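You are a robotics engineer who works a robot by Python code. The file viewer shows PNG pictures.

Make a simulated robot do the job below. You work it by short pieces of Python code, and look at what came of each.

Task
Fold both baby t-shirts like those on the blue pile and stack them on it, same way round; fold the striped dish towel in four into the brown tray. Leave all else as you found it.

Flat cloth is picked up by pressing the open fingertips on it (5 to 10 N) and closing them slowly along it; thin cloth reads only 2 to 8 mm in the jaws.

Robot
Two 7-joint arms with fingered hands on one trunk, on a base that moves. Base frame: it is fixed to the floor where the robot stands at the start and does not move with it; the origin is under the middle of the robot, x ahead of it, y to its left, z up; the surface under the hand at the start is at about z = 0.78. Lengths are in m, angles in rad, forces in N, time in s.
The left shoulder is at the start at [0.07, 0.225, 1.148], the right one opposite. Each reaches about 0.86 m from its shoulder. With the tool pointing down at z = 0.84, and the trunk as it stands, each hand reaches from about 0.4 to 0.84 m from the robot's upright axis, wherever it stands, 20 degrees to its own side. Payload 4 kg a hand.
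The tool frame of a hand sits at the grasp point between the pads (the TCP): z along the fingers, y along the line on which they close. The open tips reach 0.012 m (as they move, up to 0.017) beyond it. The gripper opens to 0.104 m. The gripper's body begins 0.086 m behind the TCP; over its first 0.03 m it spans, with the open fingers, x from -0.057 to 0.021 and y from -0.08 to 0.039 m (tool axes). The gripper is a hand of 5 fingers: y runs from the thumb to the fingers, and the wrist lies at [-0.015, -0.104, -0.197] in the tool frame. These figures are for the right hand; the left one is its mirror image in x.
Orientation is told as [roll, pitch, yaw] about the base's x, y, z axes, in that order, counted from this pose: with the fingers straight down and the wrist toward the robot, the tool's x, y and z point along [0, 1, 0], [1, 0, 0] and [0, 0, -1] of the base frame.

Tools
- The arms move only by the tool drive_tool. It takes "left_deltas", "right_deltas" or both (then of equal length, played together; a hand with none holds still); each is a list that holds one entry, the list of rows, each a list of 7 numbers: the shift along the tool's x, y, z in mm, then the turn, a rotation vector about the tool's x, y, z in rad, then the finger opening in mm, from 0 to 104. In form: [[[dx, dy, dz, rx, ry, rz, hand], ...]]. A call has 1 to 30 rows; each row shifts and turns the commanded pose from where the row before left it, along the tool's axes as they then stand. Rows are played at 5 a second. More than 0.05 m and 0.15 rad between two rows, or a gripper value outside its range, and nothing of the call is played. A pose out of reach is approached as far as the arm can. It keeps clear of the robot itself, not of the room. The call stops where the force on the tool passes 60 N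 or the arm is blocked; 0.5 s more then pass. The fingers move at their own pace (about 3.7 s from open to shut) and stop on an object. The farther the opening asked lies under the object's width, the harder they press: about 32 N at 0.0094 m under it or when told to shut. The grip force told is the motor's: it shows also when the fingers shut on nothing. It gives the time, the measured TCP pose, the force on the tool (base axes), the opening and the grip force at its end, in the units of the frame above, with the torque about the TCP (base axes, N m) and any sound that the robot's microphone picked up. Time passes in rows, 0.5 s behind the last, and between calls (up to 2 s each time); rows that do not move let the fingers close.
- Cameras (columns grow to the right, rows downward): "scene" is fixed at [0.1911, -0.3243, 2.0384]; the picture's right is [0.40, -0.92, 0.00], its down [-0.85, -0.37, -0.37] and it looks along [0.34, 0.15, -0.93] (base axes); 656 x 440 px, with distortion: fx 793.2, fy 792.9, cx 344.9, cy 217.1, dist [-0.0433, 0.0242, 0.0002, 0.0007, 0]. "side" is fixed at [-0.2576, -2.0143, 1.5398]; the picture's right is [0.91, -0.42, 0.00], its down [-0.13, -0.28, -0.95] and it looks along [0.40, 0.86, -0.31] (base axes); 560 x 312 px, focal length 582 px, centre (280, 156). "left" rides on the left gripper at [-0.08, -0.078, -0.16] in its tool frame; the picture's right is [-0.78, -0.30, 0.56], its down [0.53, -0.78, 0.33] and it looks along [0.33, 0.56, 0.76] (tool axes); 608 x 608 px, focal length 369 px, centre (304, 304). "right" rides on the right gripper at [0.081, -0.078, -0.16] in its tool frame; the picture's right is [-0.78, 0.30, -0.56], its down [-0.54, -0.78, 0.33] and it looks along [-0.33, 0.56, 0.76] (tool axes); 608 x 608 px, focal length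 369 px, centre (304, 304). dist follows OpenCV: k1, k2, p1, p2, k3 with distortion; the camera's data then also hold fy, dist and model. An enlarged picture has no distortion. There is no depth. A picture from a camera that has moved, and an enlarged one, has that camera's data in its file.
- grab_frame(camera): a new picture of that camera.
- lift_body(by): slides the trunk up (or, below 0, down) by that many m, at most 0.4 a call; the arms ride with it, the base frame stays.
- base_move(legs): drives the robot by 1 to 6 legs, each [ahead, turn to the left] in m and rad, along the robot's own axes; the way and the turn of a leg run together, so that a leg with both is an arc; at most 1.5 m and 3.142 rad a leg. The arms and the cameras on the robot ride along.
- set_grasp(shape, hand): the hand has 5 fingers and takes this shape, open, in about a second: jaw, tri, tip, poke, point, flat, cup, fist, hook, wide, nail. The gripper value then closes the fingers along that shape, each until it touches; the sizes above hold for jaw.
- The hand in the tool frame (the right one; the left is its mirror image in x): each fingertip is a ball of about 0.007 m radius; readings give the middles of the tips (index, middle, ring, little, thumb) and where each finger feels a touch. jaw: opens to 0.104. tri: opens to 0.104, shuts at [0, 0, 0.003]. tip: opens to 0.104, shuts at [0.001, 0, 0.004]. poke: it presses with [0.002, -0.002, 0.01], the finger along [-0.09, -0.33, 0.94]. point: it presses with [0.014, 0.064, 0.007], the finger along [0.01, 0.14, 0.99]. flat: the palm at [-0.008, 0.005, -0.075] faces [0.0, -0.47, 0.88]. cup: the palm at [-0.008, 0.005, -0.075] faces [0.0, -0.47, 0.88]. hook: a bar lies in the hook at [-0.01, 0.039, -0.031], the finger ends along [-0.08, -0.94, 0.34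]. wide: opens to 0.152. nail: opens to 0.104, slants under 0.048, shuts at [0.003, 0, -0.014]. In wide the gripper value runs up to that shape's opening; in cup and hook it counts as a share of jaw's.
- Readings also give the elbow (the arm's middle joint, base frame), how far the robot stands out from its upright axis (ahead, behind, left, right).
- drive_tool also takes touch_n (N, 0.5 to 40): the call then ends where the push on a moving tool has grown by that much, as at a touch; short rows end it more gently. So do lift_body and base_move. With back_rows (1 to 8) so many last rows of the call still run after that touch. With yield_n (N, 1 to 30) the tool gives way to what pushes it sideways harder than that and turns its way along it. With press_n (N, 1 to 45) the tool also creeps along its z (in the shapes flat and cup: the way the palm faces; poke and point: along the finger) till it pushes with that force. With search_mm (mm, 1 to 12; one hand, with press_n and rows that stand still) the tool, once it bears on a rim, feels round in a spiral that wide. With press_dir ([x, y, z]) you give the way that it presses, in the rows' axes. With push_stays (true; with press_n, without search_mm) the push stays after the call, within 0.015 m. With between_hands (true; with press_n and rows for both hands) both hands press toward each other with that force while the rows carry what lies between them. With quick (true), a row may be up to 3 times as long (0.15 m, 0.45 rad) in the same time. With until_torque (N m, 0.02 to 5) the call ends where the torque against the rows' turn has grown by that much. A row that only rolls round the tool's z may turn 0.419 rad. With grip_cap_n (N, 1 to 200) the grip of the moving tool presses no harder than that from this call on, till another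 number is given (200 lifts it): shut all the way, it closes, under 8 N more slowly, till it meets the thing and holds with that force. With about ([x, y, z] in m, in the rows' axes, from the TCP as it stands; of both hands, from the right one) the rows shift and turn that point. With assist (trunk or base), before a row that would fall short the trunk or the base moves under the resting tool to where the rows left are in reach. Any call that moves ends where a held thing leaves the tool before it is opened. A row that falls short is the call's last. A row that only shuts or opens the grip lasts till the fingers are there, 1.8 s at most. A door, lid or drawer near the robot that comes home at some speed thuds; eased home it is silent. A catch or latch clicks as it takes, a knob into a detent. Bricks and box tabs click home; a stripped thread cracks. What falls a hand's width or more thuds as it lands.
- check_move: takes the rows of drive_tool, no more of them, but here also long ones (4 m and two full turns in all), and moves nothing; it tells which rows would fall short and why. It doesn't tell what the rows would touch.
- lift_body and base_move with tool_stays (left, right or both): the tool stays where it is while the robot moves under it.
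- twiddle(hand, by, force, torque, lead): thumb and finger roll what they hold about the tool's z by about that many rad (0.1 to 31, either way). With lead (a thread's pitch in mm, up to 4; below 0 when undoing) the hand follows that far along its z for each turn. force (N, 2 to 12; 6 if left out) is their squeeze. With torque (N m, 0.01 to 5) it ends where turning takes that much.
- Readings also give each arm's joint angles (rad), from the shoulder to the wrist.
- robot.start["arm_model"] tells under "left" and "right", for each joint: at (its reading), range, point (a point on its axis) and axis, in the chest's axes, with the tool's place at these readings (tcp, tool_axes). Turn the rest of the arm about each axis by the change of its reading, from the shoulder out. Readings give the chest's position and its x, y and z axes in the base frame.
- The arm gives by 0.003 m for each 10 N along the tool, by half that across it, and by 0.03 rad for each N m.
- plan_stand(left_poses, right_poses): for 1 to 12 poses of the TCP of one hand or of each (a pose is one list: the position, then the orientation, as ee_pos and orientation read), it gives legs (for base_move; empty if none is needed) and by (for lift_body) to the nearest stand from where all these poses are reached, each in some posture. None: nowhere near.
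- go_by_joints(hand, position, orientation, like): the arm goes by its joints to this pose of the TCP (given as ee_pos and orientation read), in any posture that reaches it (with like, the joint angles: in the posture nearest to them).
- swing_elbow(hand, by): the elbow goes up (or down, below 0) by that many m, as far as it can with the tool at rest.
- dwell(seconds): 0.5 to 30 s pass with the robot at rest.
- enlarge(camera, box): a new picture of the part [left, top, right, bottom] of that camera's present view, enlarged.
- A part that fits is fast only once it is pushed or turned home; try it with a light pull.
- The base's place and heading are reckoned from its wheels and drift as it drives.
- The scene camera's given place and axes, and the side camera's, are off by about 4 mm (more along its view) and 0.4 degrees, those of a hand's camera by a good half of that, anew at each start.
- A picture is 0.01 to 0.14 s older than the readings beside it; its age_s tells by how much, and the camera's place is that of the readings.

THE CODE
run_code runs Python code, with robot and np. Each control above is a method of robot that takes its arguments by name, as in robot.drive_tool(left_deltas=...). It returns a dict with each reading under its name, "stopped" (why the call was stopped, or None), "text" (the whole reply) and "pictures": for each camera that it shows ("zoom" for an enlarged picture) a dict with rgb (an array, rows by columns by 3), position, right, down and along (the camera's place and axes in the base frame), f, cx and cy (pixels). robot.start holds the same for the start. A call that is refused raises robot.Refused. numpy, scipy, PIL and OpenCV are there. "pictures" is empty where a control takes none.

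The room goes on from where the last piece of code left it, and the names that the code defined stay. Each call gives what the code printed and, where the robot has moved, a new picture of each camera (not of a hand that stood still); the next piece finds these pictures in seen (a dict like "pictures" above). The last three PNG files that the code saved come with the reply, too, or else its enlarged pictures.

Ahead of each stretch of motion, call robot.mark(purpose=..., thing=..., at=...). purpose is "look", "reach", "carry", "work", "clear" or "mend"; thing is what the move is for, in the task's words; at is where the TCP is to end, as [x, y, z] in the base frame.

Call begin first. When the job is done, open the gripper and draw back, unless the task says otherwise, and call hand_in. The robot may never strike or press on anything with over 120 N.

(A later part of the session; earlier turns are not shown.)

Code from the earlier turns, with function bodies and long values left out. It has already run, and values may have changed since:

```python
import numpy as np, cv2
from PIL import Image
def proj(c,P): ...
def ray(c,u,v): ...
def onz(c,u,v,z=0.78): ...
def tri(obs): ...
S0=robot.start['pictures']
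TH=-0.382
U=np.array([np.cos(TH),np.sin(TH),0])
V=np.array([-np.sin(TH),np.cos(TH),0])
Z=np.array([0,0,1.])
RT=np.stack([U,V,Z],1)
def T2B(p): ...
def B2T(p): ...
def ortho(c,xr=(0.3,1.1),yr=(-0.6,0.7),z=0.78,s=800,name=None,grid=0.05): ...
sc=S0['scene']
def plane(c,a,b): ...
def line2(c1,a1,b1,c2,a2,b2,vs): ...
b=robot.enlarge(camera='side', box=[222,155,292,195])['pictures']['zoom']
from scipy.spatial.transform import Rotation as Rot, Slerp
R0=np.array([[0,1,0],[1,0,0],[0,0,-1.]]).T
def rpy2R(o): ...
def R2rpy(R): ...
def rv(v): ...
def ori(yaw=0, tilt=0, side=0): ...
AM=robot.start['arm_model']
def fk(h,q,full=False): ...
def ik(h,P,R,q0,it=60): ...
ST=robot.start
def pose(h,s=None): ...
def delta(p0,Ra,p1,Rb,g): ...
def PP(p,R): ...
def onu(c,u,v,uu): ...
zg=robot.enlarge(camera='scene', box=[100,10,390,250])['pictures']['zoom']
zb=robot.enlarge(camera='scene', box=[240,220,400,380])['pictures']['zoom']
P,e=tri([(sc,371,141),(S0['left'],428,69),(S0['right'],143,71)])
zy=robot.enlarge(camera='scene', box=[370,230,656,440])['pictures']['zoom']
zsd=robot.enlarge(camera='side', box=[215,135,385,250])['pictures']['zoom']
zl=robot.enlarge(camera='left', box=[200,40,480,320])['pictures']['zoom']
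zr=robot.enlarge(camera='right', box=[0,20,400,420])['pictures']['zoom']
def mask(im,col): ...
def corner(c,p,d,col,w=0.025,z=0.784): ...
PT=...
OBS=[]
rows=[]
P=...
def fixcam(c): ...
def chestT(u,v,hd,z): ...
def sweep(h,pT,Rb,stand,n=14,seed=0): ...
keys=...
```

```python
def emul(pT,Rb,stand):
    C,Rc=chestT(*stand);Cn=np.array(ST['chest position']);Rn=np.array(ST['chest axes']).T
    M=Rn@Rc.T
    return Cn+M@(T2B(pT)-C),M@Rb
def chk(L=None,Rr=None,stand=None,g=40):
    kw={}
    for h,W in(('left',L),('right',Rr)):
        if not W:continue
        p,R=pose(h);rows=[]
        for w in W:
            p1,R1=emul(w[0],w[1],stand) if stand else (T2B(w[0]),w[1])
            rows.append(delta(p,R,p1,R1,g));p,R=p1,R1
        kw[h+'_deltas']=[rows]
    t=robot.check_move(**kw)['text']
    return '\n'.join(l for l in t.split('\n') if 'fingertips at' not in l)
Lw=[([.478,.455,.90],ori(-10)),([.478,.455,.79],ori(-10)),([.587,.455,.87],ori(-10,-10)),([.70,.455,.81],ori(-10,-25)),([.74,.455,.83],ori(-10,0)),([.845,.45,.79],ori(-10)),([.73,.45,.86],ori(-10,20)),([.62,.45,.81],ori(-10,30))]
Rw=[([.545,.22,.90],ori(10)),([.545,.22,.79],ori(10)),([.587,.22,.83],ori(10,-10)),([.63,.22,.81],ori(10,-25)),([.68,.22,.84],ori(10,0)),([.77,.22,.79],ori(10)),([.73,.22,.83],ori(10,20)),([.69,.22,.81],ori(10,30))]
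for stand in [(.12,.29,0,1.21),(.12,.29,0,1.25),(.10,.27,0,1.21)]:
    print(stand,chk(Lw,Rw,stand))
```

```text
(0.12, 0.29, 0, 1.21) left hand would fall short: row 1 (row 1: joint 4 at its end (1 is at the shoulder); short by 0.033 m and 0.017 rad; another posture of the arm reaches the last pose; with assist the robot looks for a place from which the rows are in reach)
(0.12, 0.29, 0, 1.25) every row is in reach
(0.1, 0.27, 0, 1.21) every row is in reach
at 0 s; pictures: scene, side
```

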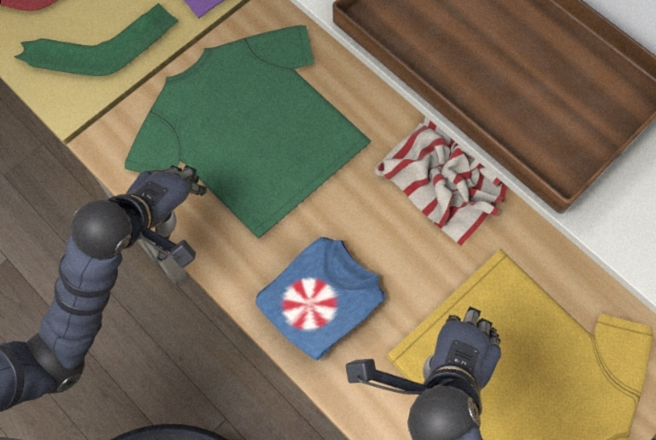

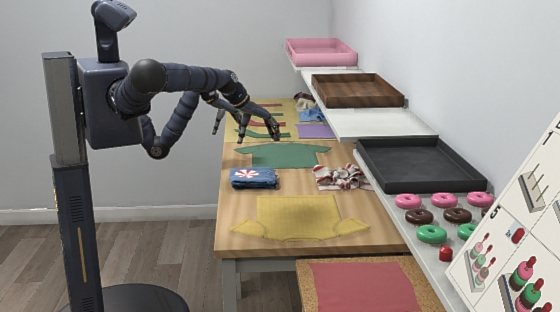

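```python
def upd(r):
    global ST
    if 'left_ee_pos' in r: ST=r
    return r
def yts(R):
    M=RT.T@R@R0.T  # table-frame rotation from the reference pose
    e=Rot.from_matrix(M).as_euler('ZYX',degrees=True)
    return np.array([e[0],-e[1],e[2]]).round(1)
def show(r=None):
    r=r or ST
    print('t',r.get('clock'),'stopped:',r.get('stopped'))
    for h in('left','right'):
        p,R=pose(h,r)
        print(' ',h,B2T(p).round(4),yts(R),'F',B2T(r[h+'_wrist_force']).round(1),'grip',r[h+'_grip_width'],r[h+'_finger_force'],'elb',B2T(r[h+'_elbow']).round(2),'q',np.round(r[h+'_joint angles'],2))
    b=r['robot x, y, heading'];print('  base',B2T([b[0],b[1],0])[:2].round(3),round(b[2]-TH,3),'chest z',r['chest position'][2])
GR={'left':104,'right':104}
def build(L=None,Rr=None,step=.035,astep=.12,minrows=1):
    # waypoints (pos in table frame, R in base, grip mm); both lists of equal length
    Ws={h:W for h,W in(('left',L),('right',Rr)) if W}
    n=len(next(iter(Ws.values())));cur={h:(*pose(h),GR[h]) for h in Ws};rows={h:[] for h in Ws};path={h:[] for h in Ws}
    for i in range(n):
        k=minrows;tg={}
        for h,W in Ws.items():
            p,R,g=cur[h];w=W[i];p1=T2B(w[0]);R1=w[1];g1=w[2] if len(w)>2 and w[2] is not None else g;tg[h]=(p1,R1,g1)
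            k=max(k,int(np.ceil(np.linalg.norm(p1-p)/step-1e-6)),int(np.ceil(Rot.from_matrix(R.T@R1).magnitude()/astep-1e-6)))
        for h in Ws:
            p,R,g=cur[h];p1,R1,g1=tg[h];w=Rot.from_matrix(R.T@R1).as_rotvec();pa,Ra=p,R
            for j in range(1,k+1):
                pb=p+(p1-p)*j/k;Rb=R@rv(w*j/k);rows[h].append(delta(pa,Ra,pb,Rb,g1));path[h].append((B2T(pb),Rb));pa,Ra=pb,Rb
            cur[h]=tg[h]
    return rows,path
def shelfgap(path):
    # least distance of hand/wrist/camera spheres to the shelf slab + tray front
    out={}
    for h,P in path.items():
        sx=1 if h=='right' else -1;m=9
        for p,R in P:
            for o,rad in(([-.015,-.104,-.197],.05),([-.015,-.05,-.13],.055),([-.015,0,-.08],.05),([.081,-.078,-.16],.03),([-.015,-.16,-.21],.05)):
                q=p+B2T(R@(np.array(o)*[sx,1,1]))
                d=np.hypot(max(0,.745-q[0]),max(0,1.075-q[2],q[2]-1.10))-rad;m=min(m,d)
        out[h]=round(m,3)
    return out
def go(L=None,Rr=None,step=.035,astep=.12,dry=False,hold=0,quiet=False,**kw):
    rows,path=build(L,Rr,step,astep)
    for h in rows: rows[h]+= [[0,0,0,0,0,0,rows[h][-1][6]]]*hold
    n=len(next(iter(rows.values())))
    if dry:
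        print(n,'rows; shelf gap',shelfgap(path))
        if n<=30:print('\n'.join(l for l in robot.check_move(**{h+'_deltas':[r] for h,r in rows.items()})['text'].split('\n') if 'fingertips at' not in l))
        return
    for i in range(0,n,30):
        r=upd(robot.drive_tool(**{h+'_deltas':[x[i:i+30]] for h,x in rows.items()},**kw))
        for h in rows: GR[h]=rows[h][min(i+29,n-1)][6]
        if r['stopped']:break
    if not quiet:show(r)
    return r
def mark(purpose,thing,at): robot.mark(purpose=purpose,thing=thing,at=[float(x) for x in T2B(at)])
SG=(.11,.28,0,1.2275)
print(chk(Lw,Rw,SG))
mark('reach','green baby t-shirt',[.478,.455,.79])
upd(robot.lift_body(by=0.08))
pl,Rl=emul([.52,.46,.90],ori(-10),SG);pr,Rr_=emul([.545,.215,.90],ori(10),SG)
print(B2T(pl),B2T(pr))
go([(B2T(pl),Rl,40)],[(B2T(pr),Rr_,40)],dry=True)
show()
```

```text
every row is in reach
[0.31383988 0.31962912 0.90029   ] [0.42836828 0.10160792 0.9002065 ]
11 rows; shelf gap {'left': np.float64(0.28), 'right': np.float64(0.169)}
every row is in reach
t 1.5 stopped: None
  left [0.4311 0.2519 1.0037] [21.9 -0.   0.1] F [-1.5 -1.   0.1] grip 0.1036 0.1 elb [0.15 0.24 0.94] q [ 0.46 -0.16 -0.38  2.12 -0.24 -1.99  0.25]
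  right [ 0.5367 -0.1777  1.0936] [21.9 -0.1  0.1] F [ 0.1 -1.1  0.6] grip 0.1036 0.0 elb [ 0.26 -0.47  1.35] q [ 0.22  1.96 -0.2   2.27  1.44 -0.85  0.8 ]
  base [-0.  0.] 0.383 chest z 1.2279
at 2 s; pictures: scene, right, left, side
```

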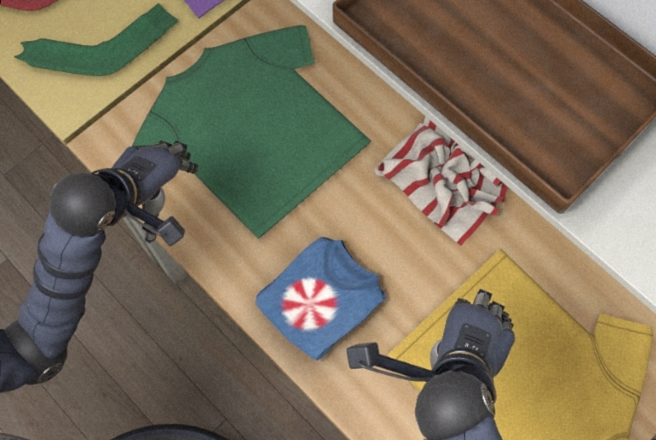

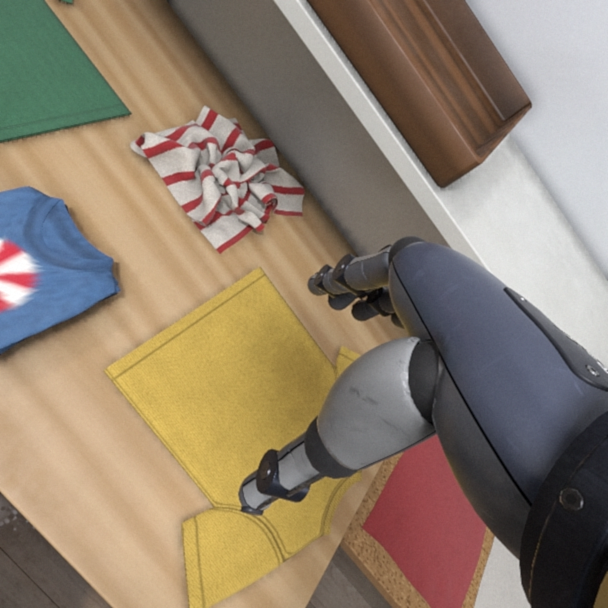

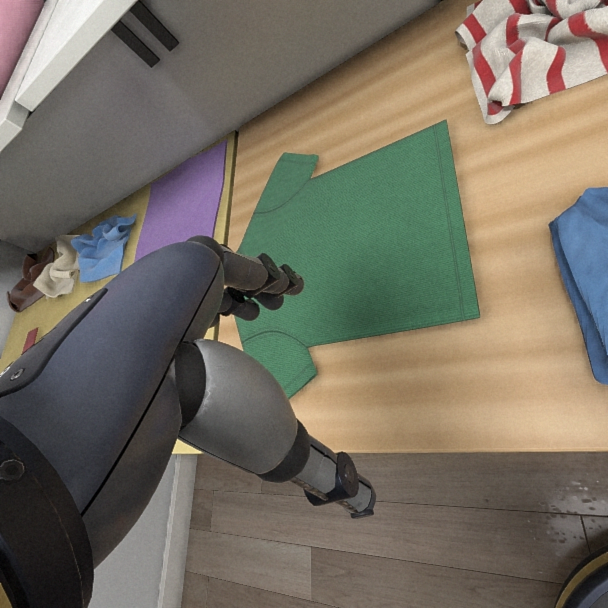

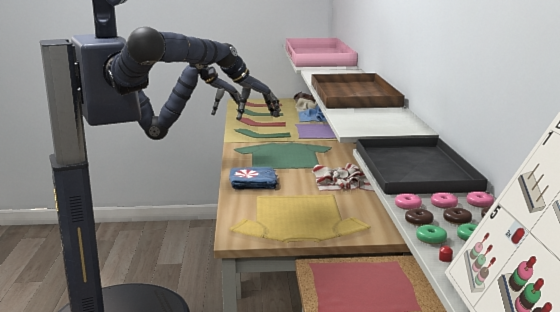

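```python
S1=seen
pl,Rl=emul([.52,.46,.91],ori(-10),SG);pr,Rr_=emul([.545,.215,.91],ori(10),SG)
go([(B2T(pl),Rl,40)],[(B2T(pr),Rr_,40)],step=.045)
def wrap(a): return (a+np.pi)%(2*np.pi)-np.pi
def baseT():
    b=ST['robot x, y, heading'];p=B2T([b[0],b[1],0]);return p[0],p[1],b[2]-TH
def legs_to(u,v,hd,back=False):
    u0,v0,h0=baseT();d=np.hypot(u-u0,v-v0);a=np.arctan2(v-v0,u-u0)
    if back:a=wrap(a+np.pi);d=-d
    return [[0,float(wrap(a-h0))],[float(d),0],[0,float(wrap(hd-a))]]
lg=legs_to(.11,.28,0);print(lg)
r=upd(robot.base_move(legs=lg));show();print(r['left_fingertips'],r['right_fingertips'])
```

```text
t 4.5 stopped: None
  left [0.3136 0.3196 0.9107] [11.9  0.1  0.1] F [-0.7 -0.3  0. ] grip 0.0396 0.0 elb [-0.04  0.35  0.92] q [ 0.03  0.36 -0.23  2.41  0.25 -1.67  0.3 ]
  right [0.4284 0.1008 0.9108] [31.8 -0.2 -0.3] F [-0.3 -1.4  2.6] grip 0.0406 0.0 elb [ 0.37 -0.25  0.99] q [ 0.62  0.51 -1.01  2.23  0.3  -1.68  0.99]
  base [-0.  0.] 0.383 chest z 1.2275
[[0, 0.8120529480920116], [0.3008201487522996, 0], [0, -1.1950529480920118]]
t 11.8 stopped: None
  left [0.5251 0.4485 0.9113] [-11.3   0.1   0.1] F [-1.2 -1.1 -0.1] grip 0.0396 0.0 elb [0.22 0.61 0.92] q [ 0.03  0.36 -0.24  2.41  0.25 -1.68  0.3 ]
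  right [0.5439 0.2029 0.9112] [8.6 0.1 0.1] F [ 0.4 -2.3  0.7] grip 0.0409 0.0 elb [ 0.35 -0.1   0.99] q [ 0.61  0.52 -1.01  2.24  0.29 -1.67  0.99]
  base [0.108 0.277] -0.022 chest z 1.2275
[[-0.0067, 0.0273, 0.0042], [0.0111, 0.0263, 0.0047], [0.0275, 0.0288, 0.0004], [0.0427, 0.0296, -0.0115], [-0.0001, -0.028, 0.0033]] [[0.0059, 0.0271, 0.004], [-0.0102, 0.0265, 0.0038], [-0.0268, 0.0278, 0.0002], [-0.0428, 0.03, -0.0124], [-0.0005, -0.0279, 0.0031]]
at 12 s; pictures: scene, right, left, side
```

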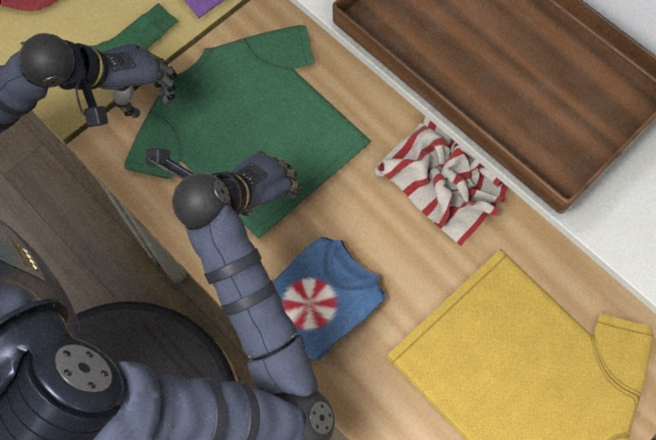

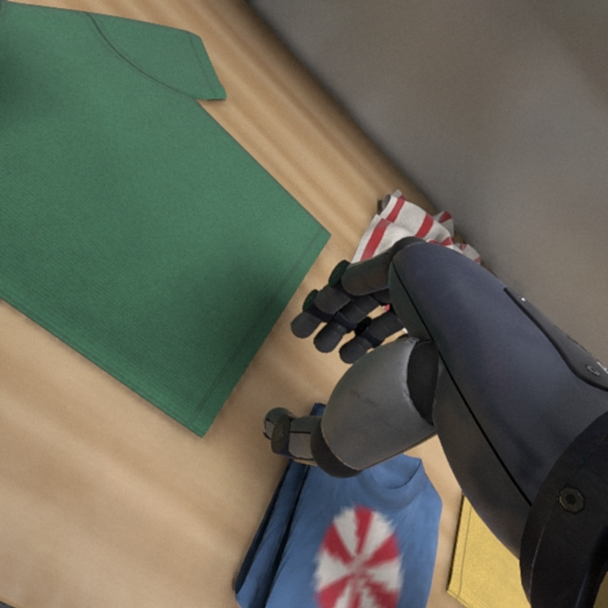

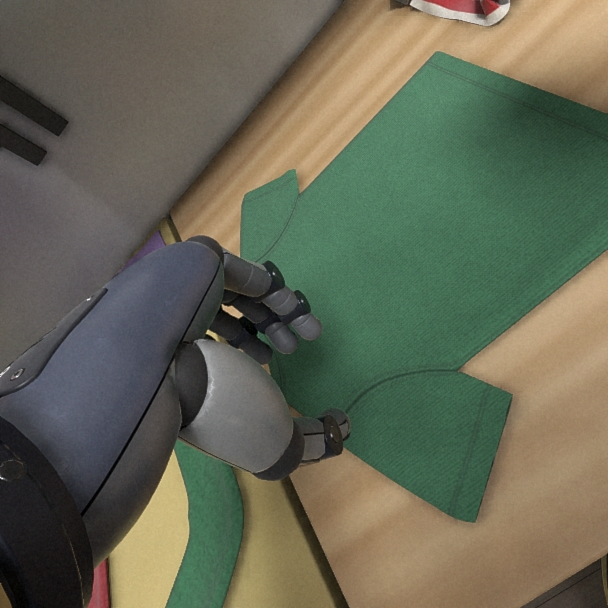

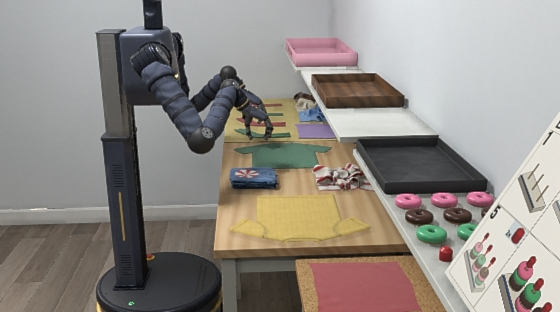

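```python
for cn,p,d in [('right',(.79,.195),(1,-1)),('right',(.523,.196),(-1,-1)),('right',(.83,.383),(.2,-1)),('right',(.876,.451),(1,0)),('left',(.79,.195),(1,-1)),('left',(.445,.458),(-1,0)),('left',(.49,.385),(-.2,-1)),('left',(.83,.383),(.2,-1))]:
    print(cn,p,corner(seen[cn],p,d,'g')[0].round(4))
print(corner(fixcam(zg),(.445,.458),(-1,0),'g')[0])
a=ortho(seen['left'],(0.4,0.92),(0.15,0.62),z=0.784,s=1200,grid=0.02);b_=ortho(seen['right'],(0.4,0.92),(0.15,0.62),z=0.784,s=1200,grid=0.02)
Image.fromarray(np.hstack([a,b_])).save('o1.png')
zy=fixcam(robot.enlarge(camera='scene', box=[370,230,656,440])['pictures']['zoom'])
a=ortho(zy,(0.4,0.92),(-.5,-.05),z=0.784,s=1200,grid=0.02);b_=ortho(S1['right'],(0.4,0.92),(-.5,-.05),z=0.784,s=1200,grid=0.02)
Image.fromarray(np.hstack([a,b_])).save('o2.png')
```

```text
right (0.79, 0.195) [0.7847 0.194  0.784 ]
right (0.523, 0.196) [0.5223 0.194  0.784 ]
right (0.83, 0.383) [0.8281 0.3823 0.784 ]
right (0.876, 0.451) [0.8705 0.449  0.784 ]
left (0.79, 0.195) [0.7846 0.1928 0.784 ]
left (0.445, 0.458) [0.4389 0.4537 0.784 ]
left (0.49, 0.385) [0.4838 0.383  0.784 ]
left (0.83, 0.383) [0.8278 0.3814 0.784 ]
[0.44358333 0.45483333 0.784     ]
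at 12 s; pictures: o1.png, o2.png
```

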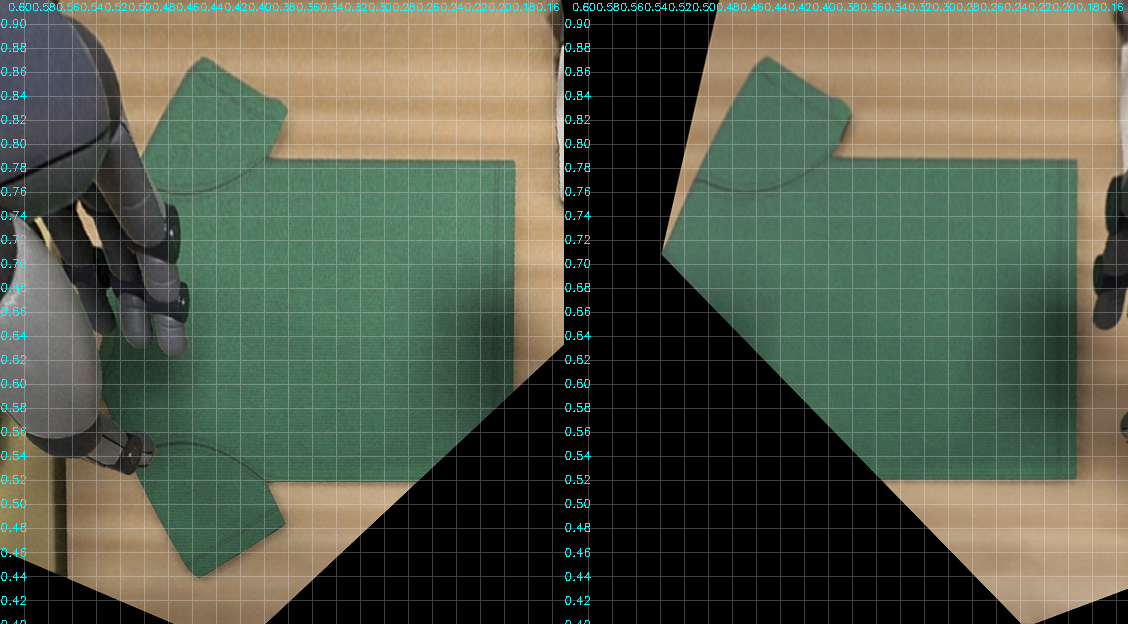

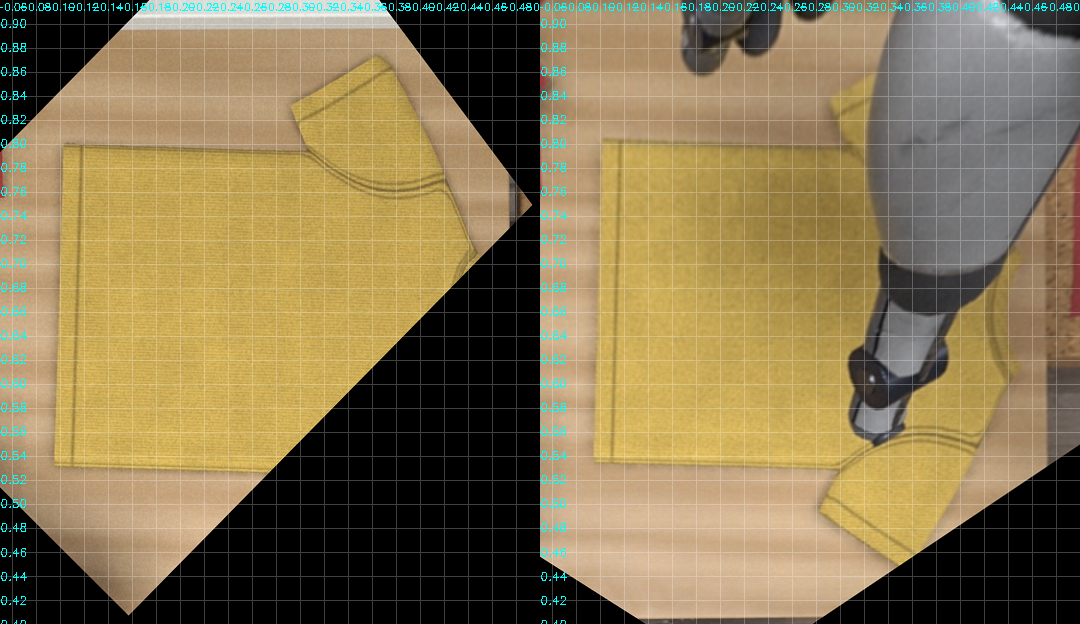

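```python
def pinch(spec,press=6,pre=5,post=3,dg=4.,**kw):
    # spec: hand -> keep (+1: fingers stay put, -1: thumb stays put, 0: both move)
    rows={}
    for h,keep in spec.items():
        g=GR[h];R_=[]
        while g>0:
            d=dg if g-dg>=3.2 else g
            g2=max(0,g-d);sh=keep*(max(g,6)-max(g2,6))/2
            R_.append([0,sh,0,0,0,0,g2]);g=g2
        rows[h]=R_
    n=max(len(v) for v in rows.values())
    for h in rows: rows[h]=[[0,0,0,0,0,0,GR[h]]]*(pre+n-len(rows[h]))+rows[h]+[[0,0,0,0,0,0,0]]*post
    r=upd(robot.drive_tool(**{h+'_deltas':[v] for h,v in rows.items()},press_n=press,**kw))
    for h in rows:GR[h]=0
    show(r);return r
mark('reach','green baby t-shirt',[.4745,.449,.795])
go([([.485,.449,.85],ori(-5),36),([.4745,.449,.815],ori(-5),36),([.4745,.449,.802],ori(-5),36)],
   [([.544,.214,.85],ori(5),28),([.544,.216,.815],ori(5),28),([.544,.216,.802],ori(5),28)],step=.03)
P0={k:robot.grab_frame(camera=k)['pictures'][k] for k in('left','right')}
r=pinch({'left':1,'right':1});print(r['text'])
Image.fromarray(np.hstack([P0['left']['rgb'],P0['right']['rgb']])).save('pre.png')
```

```text
t 13.4 stopped: None
  left [0.4745 0.4486 0.8017] [-4.9  0.   0.1] F [-1.6  0.3  1.2] grip 0.0363 0.1 elb [0.1  0.61 0.93] q [-0.34  0.35 -0.3   2.31 -0.03 -1.27  0.41]
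  right [0.5443 0.2164 0.8016] [ 5.1 -0.1  0. ] F [-0.6 -1.8  1.8] grip 0.0267 0.1 elb [ 0.31 -0.09  0.96] q [ 0.47  0.48 -1.13  2.01  0.06 -1.44  1.09]
  base [0.108 0.277] -0.022 chest z 1.2272
t 16.7 stopped: stopped in row 13 (left hand): the held thing left the tool; the commanded pose is now the measured one
  left [0.4898 0.4468 0.793 ] [-5.   0.4 -0.1] F [-1.2 -0.8  3.8] grip 0.0036 22.3 elb [0.11 0.61 0.92] q [-0.3   0.34 -0.3   2.25 -0.02 -1.24  0.4 ]
  right [0.5546 0.2168 0.7932] [ 5. -0.  0.] F [-0.3 -1.   3.4] grip 0.004 17.2 elb [ 0.32 -0.09  0.96] q [ 0.47  0.47 -1.12  1.96  0.07 -1.4   1.08]
  base [0.108 0.277] -0.022 chest z 1.2272
clock: 16.7
left_ee_pos: [0.6211, 0.232, 0.793]
left_orientation: [-0.002, -0.007, -0.47]
left_wrist_force: [-1.4, -0.3, 3.8]
left_torque: [-0.13, -0.1, 0.08]
left_grip_width: 0.0036
left_finger_force: 22.3
left_shape: jaw
left_fingertips: [[-0.0062, 0.0088, 0.0042], [0.011, 0.0076, 0.0031], [0.0272, 0.0088, 0.0001], [0.043, 0.0102, -0.0118], [-0.0005, -0.0051, 0.0025]]
left_joint angles: [-0.297, 0.344, -0.298, 2.251, -0.016, -1.244, 0.403]
left_elbow: [0.333, 0.521, 0.923]
right_ee_pos: [0.5954, -0.0056, 0.7932]
right_orientation: [0.0, 0.0, -0.295]
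right_wrist_force: [-0.6, -0.8, 3.4]
right_torque: [0.14, 0.11, 0.22]
right_grip_width: 0.004
right_finger_force: 17.2
right_shape: jaw
right_fingertips: [[0.0055, 0.01, 0.0037], [-0.01, 0.0067, 0.0019], [-0.027, 0.006, 0.0], [-0.0424, 0.008, -0.012], [0.0004, 0.0021, -0.0001]]
right_joint angles: [0.471, 0.471, -1.124, 1.958, 0.066, -1.4, 1.08]
right_elbow: [0.263, -0.198, 0.962]
left joints allow a turn about the tool's z of: [4.887, -0.873]
right joints allow a turn about the tool's z of: [1.047, -4.189]
trunk travel left (down, up): [-0.722, 0.218]
robot x, y, heading: [0.2037, 0.217, -0.404]
stands out: [0.5, 0.27, 0.4, 0.43]
chest position: [0.2061, 0.2163, 1.2272]
chest axes: [[0.9195, -0.3931, 0.0003], [0.3931, 0.9195, 0.0001], [-0.0003, 0.0, 1.0]]
stopped in row 13 (left hand): the held thing left the tool; the commanded pose is now the measured one
at 17 s; pictures: scene, right, left, side, pre.png
```

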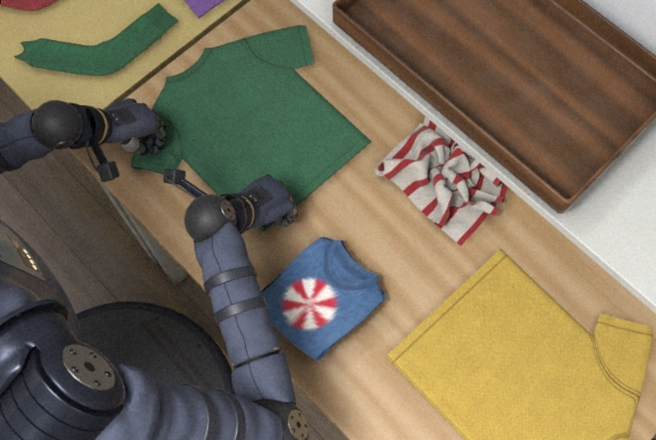

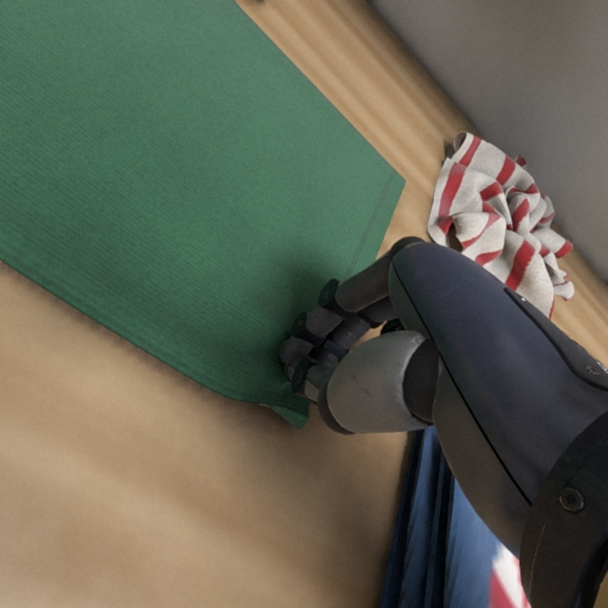

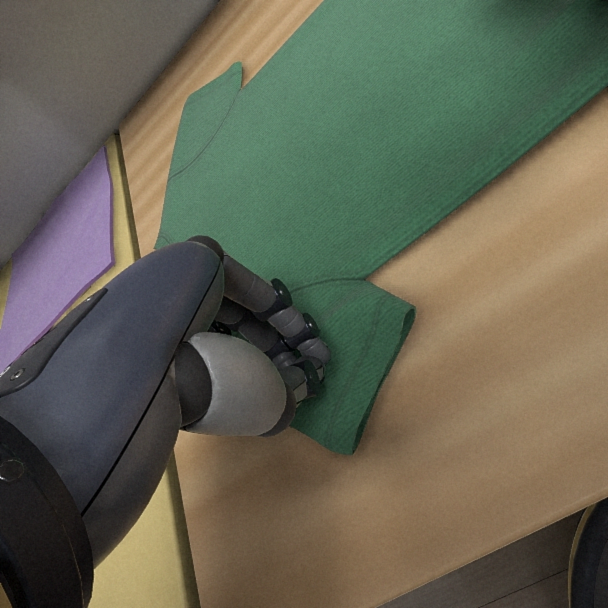

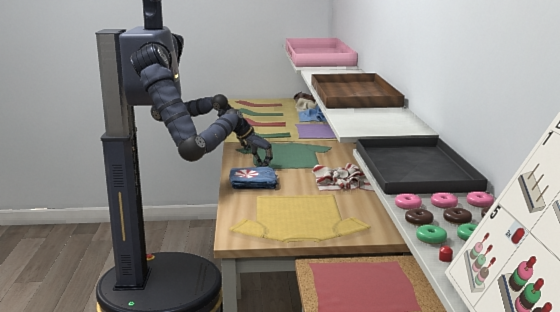

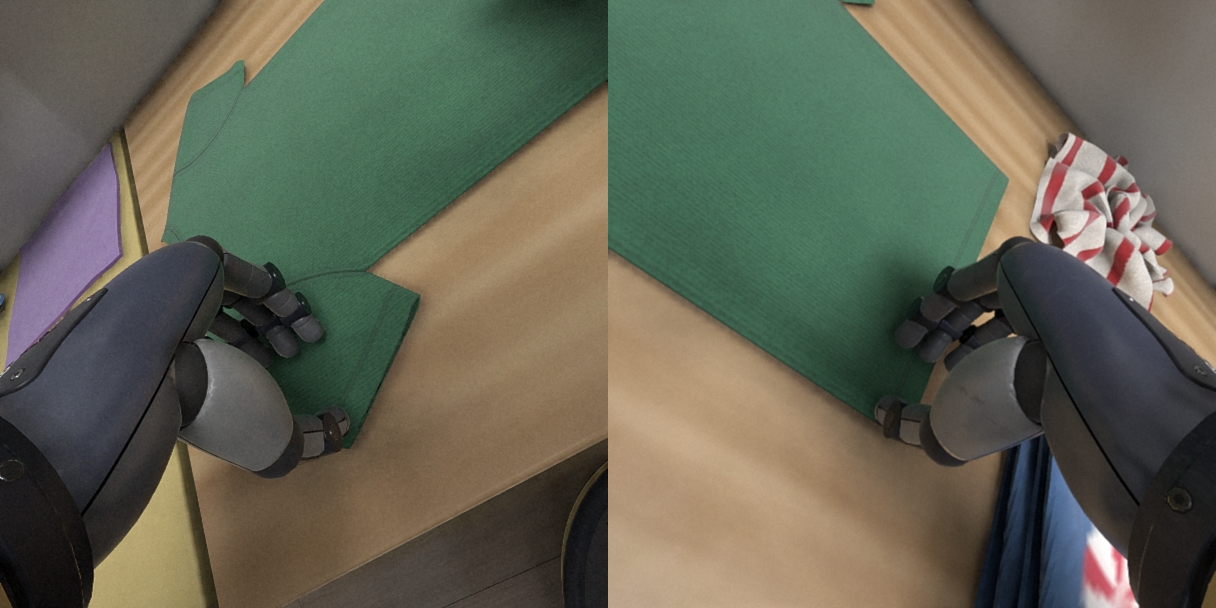

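```python
def zoom(cam,box): return fixcam(robot.enlarge(camera=cam,box=box)['pictures']['zoom'])
def tips(name='t.png',w=110):
    a=zoom('left',[320-w,370-w,320+w,370+w]);b=zoom('right',[288-w,370-w,288+w,370+w])
    Image.fromarray(np.hstack([a['rgb'],b['rgb']])).save(name);return a,b
tips()
a=zoom('scene',[95,90,195,190]);b_=zoom('side',[235,135,295,175])
Image.fromarray(a['rgb']).save('a.png');Image.fromarray(b_['rgb']).save('b.png')
```

```text
at 18 s; pictures: t.png, a.png, b.png
```

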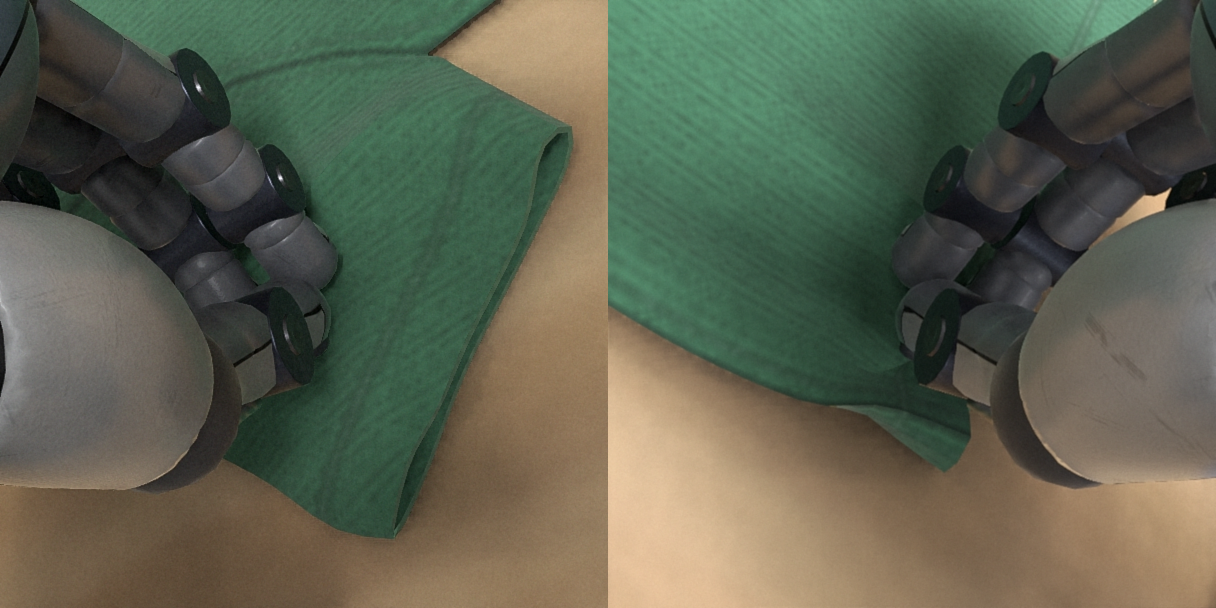

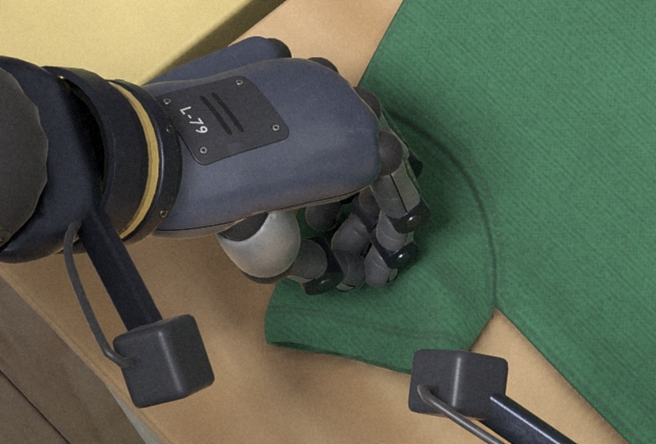

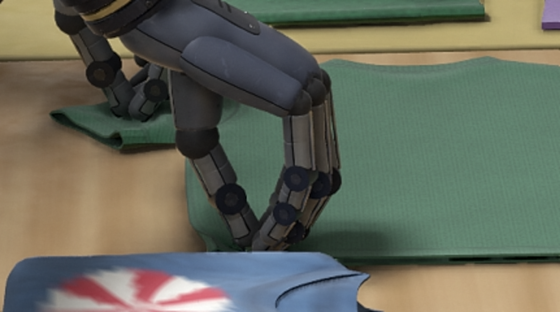

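```python
mark('work','green baby t-shirt',[.68,.447,.805])
r=upd(robot.drive_tool(left_deltas=[[[0,0,0,0,0,0,0]]*2],right_deltas=[[[0,0,0,0,0,0,0]]*2]));show()
go([([.492,.447,.805],ori(-5),0),([.498,.447,.822],ori(-5),0)],[([.555,.217,.80],ori(5),0),([.558,.217,.808],ori(5),0)],step=.008)
print(ST['left_fingertips'],ST['right_fingertips'])
tips();b_=zoom('side',[235,135,295,175]);Image.fromarray(b_['rgb']).save('b.png')
```

```text
t 18.6 stopped: stopped in row 2 (right hand): the held thing left the tool; the commanded pose is now the measured one
  left [0.4893 0.4471 0.7911] [-5.   0.2  0. ] F [-0.1 -0.8  1.2] grip 0.0 31.8 elb [0.11 0.61 0.92] q [-0.3   0.34 -0.3   2.25 -0.02 -1.24  0.4 ]
  right [0.5547 0.2169 0.794 ] [ 5.  -0.   0.1] F [ 1.3 -2.3  3.3] grip 0.0 0.1 elb [ 0.32 -0.09  0.96] q [ 0.47  0.47 -1.12  1.96  0.07 -1.4   1.08]
  base [0.108 0.277] -0.022 chest z 1.2272
t 20.4 stopped: None
  left [0.4979 0.4468 0.822 ] [-4.9  0.2  0. ] F [-1.2  0.3 -1. ] grip 0.0 2.8 elb [0.13 0.61 0.92] q [-0.24  0.34 -0.29  2.31  0.02 -1.36  0.39]
  right [0.558  0.2172 0.8078] [ 5.  -0.   0.1] F [-0.2 -2.5 -0.5] grip 0.0 9.1 elb [ 0.32 -0.08  0.96] q [ 0.49  0.47 -1.11  1.98  0.09 -1.44  1.06]
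  base [0.108 0.277] -0.022 chest z 1.2272
[[-0.0084, 0.0052, 0.0002], [0.0119, 0.0054, 0.0038], [0.0267, 0.0039, -0.0003], [0.0419, 0.0063, -0.0115], [0.0008, 0.0141, -0.0039]] [[0.0075, 0.0079, 0.0045], [-0.0107, -0.0009, 0.0031], [-0.0274, 0.0028, 0.0001], [-0.0425, 0.0054, -0.0123], [0.0004, 0.0051, -0.0009]]
at 21 s; pictures: scene, right, left, side, t.png, b.png
```

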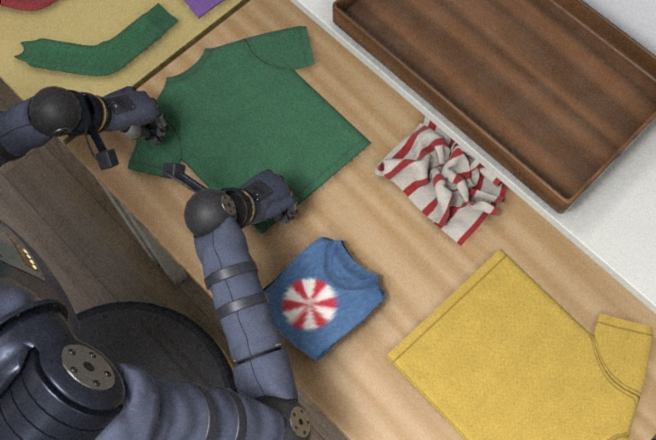

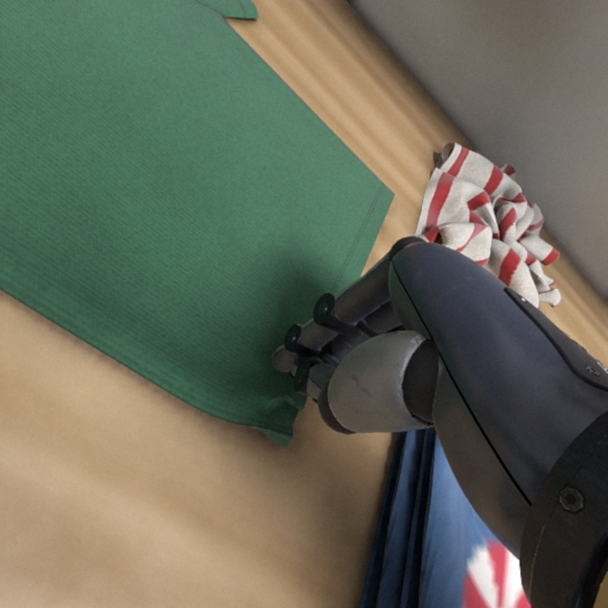

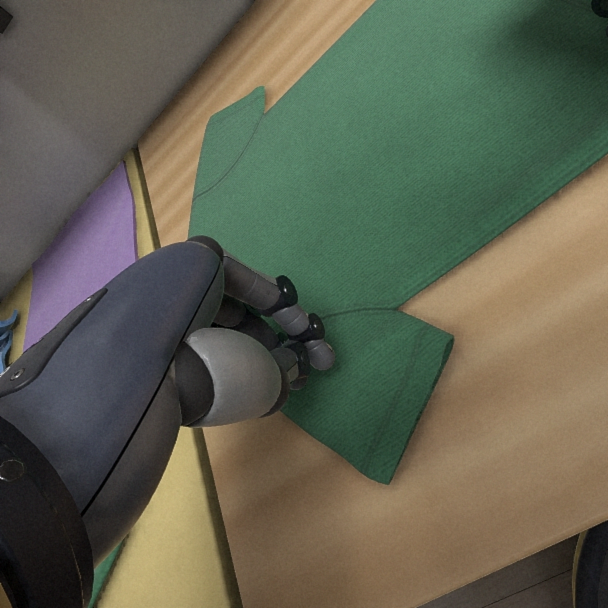

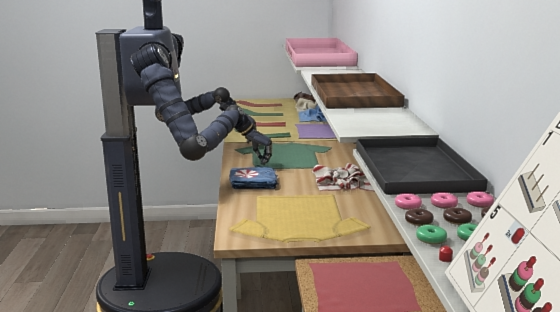

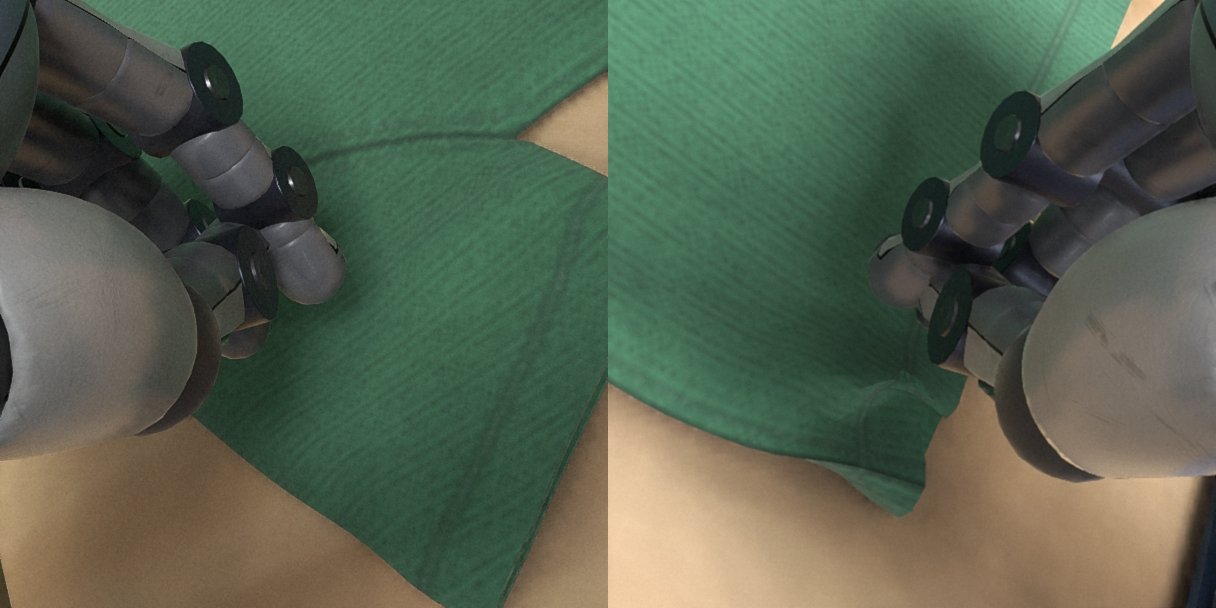

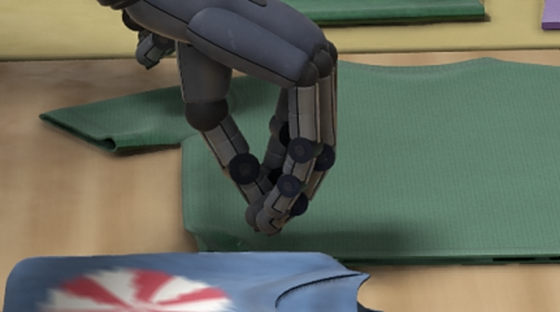

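```python
a=ortho(seen['left'],(0.42,0.62),(0.34,0.54),z=0.784,s=2800,grid=0.02);b_=ortho(seen['right'],(0.46,0.66),(0.14,0.34),z=0.784,s=2800,grid=0.02)
Image.fromarray(np.hstack([a,b_])).save('o1.png')
print(ST['text'])
a=zoom('scene',[215,180,295,260]);Image.fromarray(a['rgb']).save('a.png')
```

```text
clock: 20.4
left_ee_pos: [0.6286, 0.229, 0.822]
left_orientation: [0.0, -0.004, -0.468]
left_wrist_force: [-1.0, 0.7, -1.0]
left_torque: [-0.1, -0.09, 0.07]
left_grip_width: 0.0
left_finger_force: 2.8
left_shape: jaw
left_fingertips: [[-0.0084, 0.0052, 0.0002], [0.0119, 0.0054, 0.0038], [0.0267, 0.0039, -0.0003], [0.0419, 0.0063, -0.0115], [0.0008, 0.0141, -0.0039]]
left_joint angles: [-0.236, 0.34, -0.29, 2.307, 0.017, -1.36, 0.387]
left_elbow: [0.35, 0.513, 0.918]
right_ee_pos: [0.5987, -0.0065, 0.8078]
right_orientation: [0.002, 0.0, -0.295]
right_wrist_force: [-1.1, -2.2, -0.5]
right_torque: [0.43, -0.31, 0.13]
right_grip_width: 0.0
right_finger_force: 9.1
right_shape: jaw
right_fingertips: [[0.0075, 0.0079, 0.0045], [-0.0107, -0.0009, 0.0031], [-0.0274, 0.0028, 0.0001], [-0.0425, 0.0054, -0.0123], [0.0004, 0.0051, -0.0009]]
right_joint angles: [0.489, 0.468, -1.107, 1.984, 0.091, -1.436, 1.065]
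right_elbow: [0.268, -0.199, 0.964]
left joints allow a turn about the tool's z of: [4.712, -0.873]
right joints allow a turn about the tool's z of: [1.047, -4.189]
trunk travel left (down, up): [-0.722, 0.218]
robot x, y, heading: [0.2036, 0.217, -0.404]
stands out: [0.49, 0.27, 0.4, 0.43]
chest position: [0.2064, 0.2162, 1.2272]
chest axes: [[0.9195, -0.3931, -0.0001], [0.3931, 0.9195, 0.0001], [0.0, -0.0001, 1.0]]
at 21 s; pictures: o1.png, a.png
```

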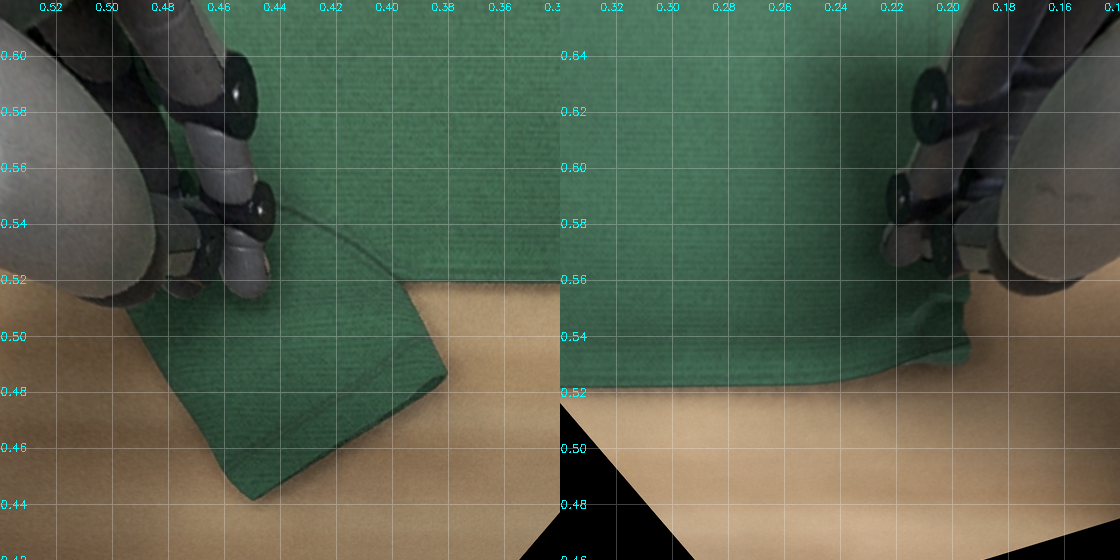

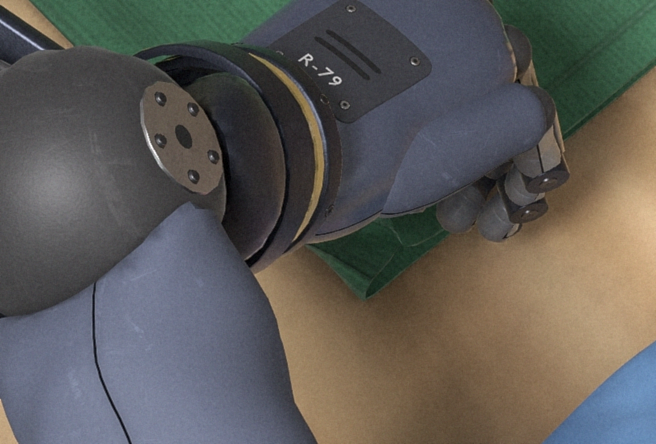

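```python
mark('mend','green baby t-shirt',[.492,.445,.793])
r=upd(robot.drive_tool(left_deltas=[[[0,0,0,0,0,0,50]]],right_deltas=[[[0,0,0,0,0,0,30]]],grip_cap_n=10));GR.update(left=50,right=30)
go([([.495,.446,.815],ori(-3,2),50),([.492,.445,.801],ori(-3,2),50)],step=.007)
r=upd(robot.drive_tool(left_deltas=[[[0,0,0,0,0,0,50]]*5],press_n=8));show();print(r['left_fingertips'],[k for k in r if 'touch' in k])
A=zoom('left',[200,250,440,490])
rows=[[0,2,0,0,0,0,g] for g in (46,42,38,34,30,26)]
r=upd(robot.drive_tool(left_deltas=[rows],press_n=8));GR['left']=26;show();print(r['left_fingertips'])
B=zoom('left',[200,250,440,490]);Image.fromarray(np.hstack([A['rgb'],B['rgb']])).save('t.png')
b_=zoom('side',[235,135,295,175]);Image.fromarray(b_['rgb']).save('b.png')
```

```text
t 23.4 stopped: None
  left [0.4927 0.4451 0.8011] [-3.1  1.7 -0.2] F [-1.6  0.4  0.3] grip 0.0498 0.0 elb [0.11 0.6  0.92] q [-0.3   0.32 -0.3   2.27 -0.06 -1.26  0.42]
  right [0.5581 0.2172 0.8077] [ 5.  -0.1  0. ] F [-0.2 -2.7 -0.5] grip 0.0274 0.1 elb [ 0.32 -0.08  0.96] q [ 0.49  0.47 -1.11  1.98  0.09 -1.44  1.06]
  base [0.108 0.277] -0.022 chest z 1.2272
t 24.8 stopped: None
  left [0.493  0.4446 0.7939] [-3.1  1.6 -0.3] F [-1.7  0.4  9.8] grip 0.0495 0.0 elb [0.11 0.6  0.92] q [-0.3   0.32 -0.3   2.25 -0.06 -1.23  0.43]
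  right [0.5575 0.2171 0.8078] [ 5. -0.  0.] F [-1.1 -2.  -1.1] grip 0.0274 0.0 elb [ 0.32 -0.08  0.96] q [ 0.49  0.47 -1.11  1.98  0.09 -1.44  1.06]
  base [0.108 0.277] -0.02 chest z 1.2273
[[-0.0056, 0.0322, 0.0042], [0.0114, 0.0318, 0.0045], [0.0267, 0.0319, 0.0], [0.0431, 0.0343, -0.0118], [0.0007, -0.0327, 0.0025]] []
t 26.5 stopped: None
  left [0.5058 0.4442 0.7915] [-3.1  2.2 -0.1] F [-0.7 -1.   9.2] grip 0.0208 2.9 elb [0.12 0.6  0.92] q [-0.27  0.31 -0.3   2.21 -0.06 -1.22  0.42]
  right [0.5575 0.217  0.808 ] [ 5.  -0.   0.1] F [-1.9 -1.9 -0.5] grip 0.0274 0.1 elb [ 0.32 -0.08  0.96] q [ 0.49  0.47 -1.11  1.98  0.09 -1.44  1.06]
  base [0.108 0.277] -0.022 chest z 1.2273
[[-0.0071, 0.0129, 0.003], [0.0113, 0.017, 0.0033], [0.0263, 0.0136, 0.0003], [0.0431, 0.016, -0.0116], [-0.001, -0.0099, -0.0002]]
at 27 s; pictures: scene, right, left, side, t.png, b.png
```

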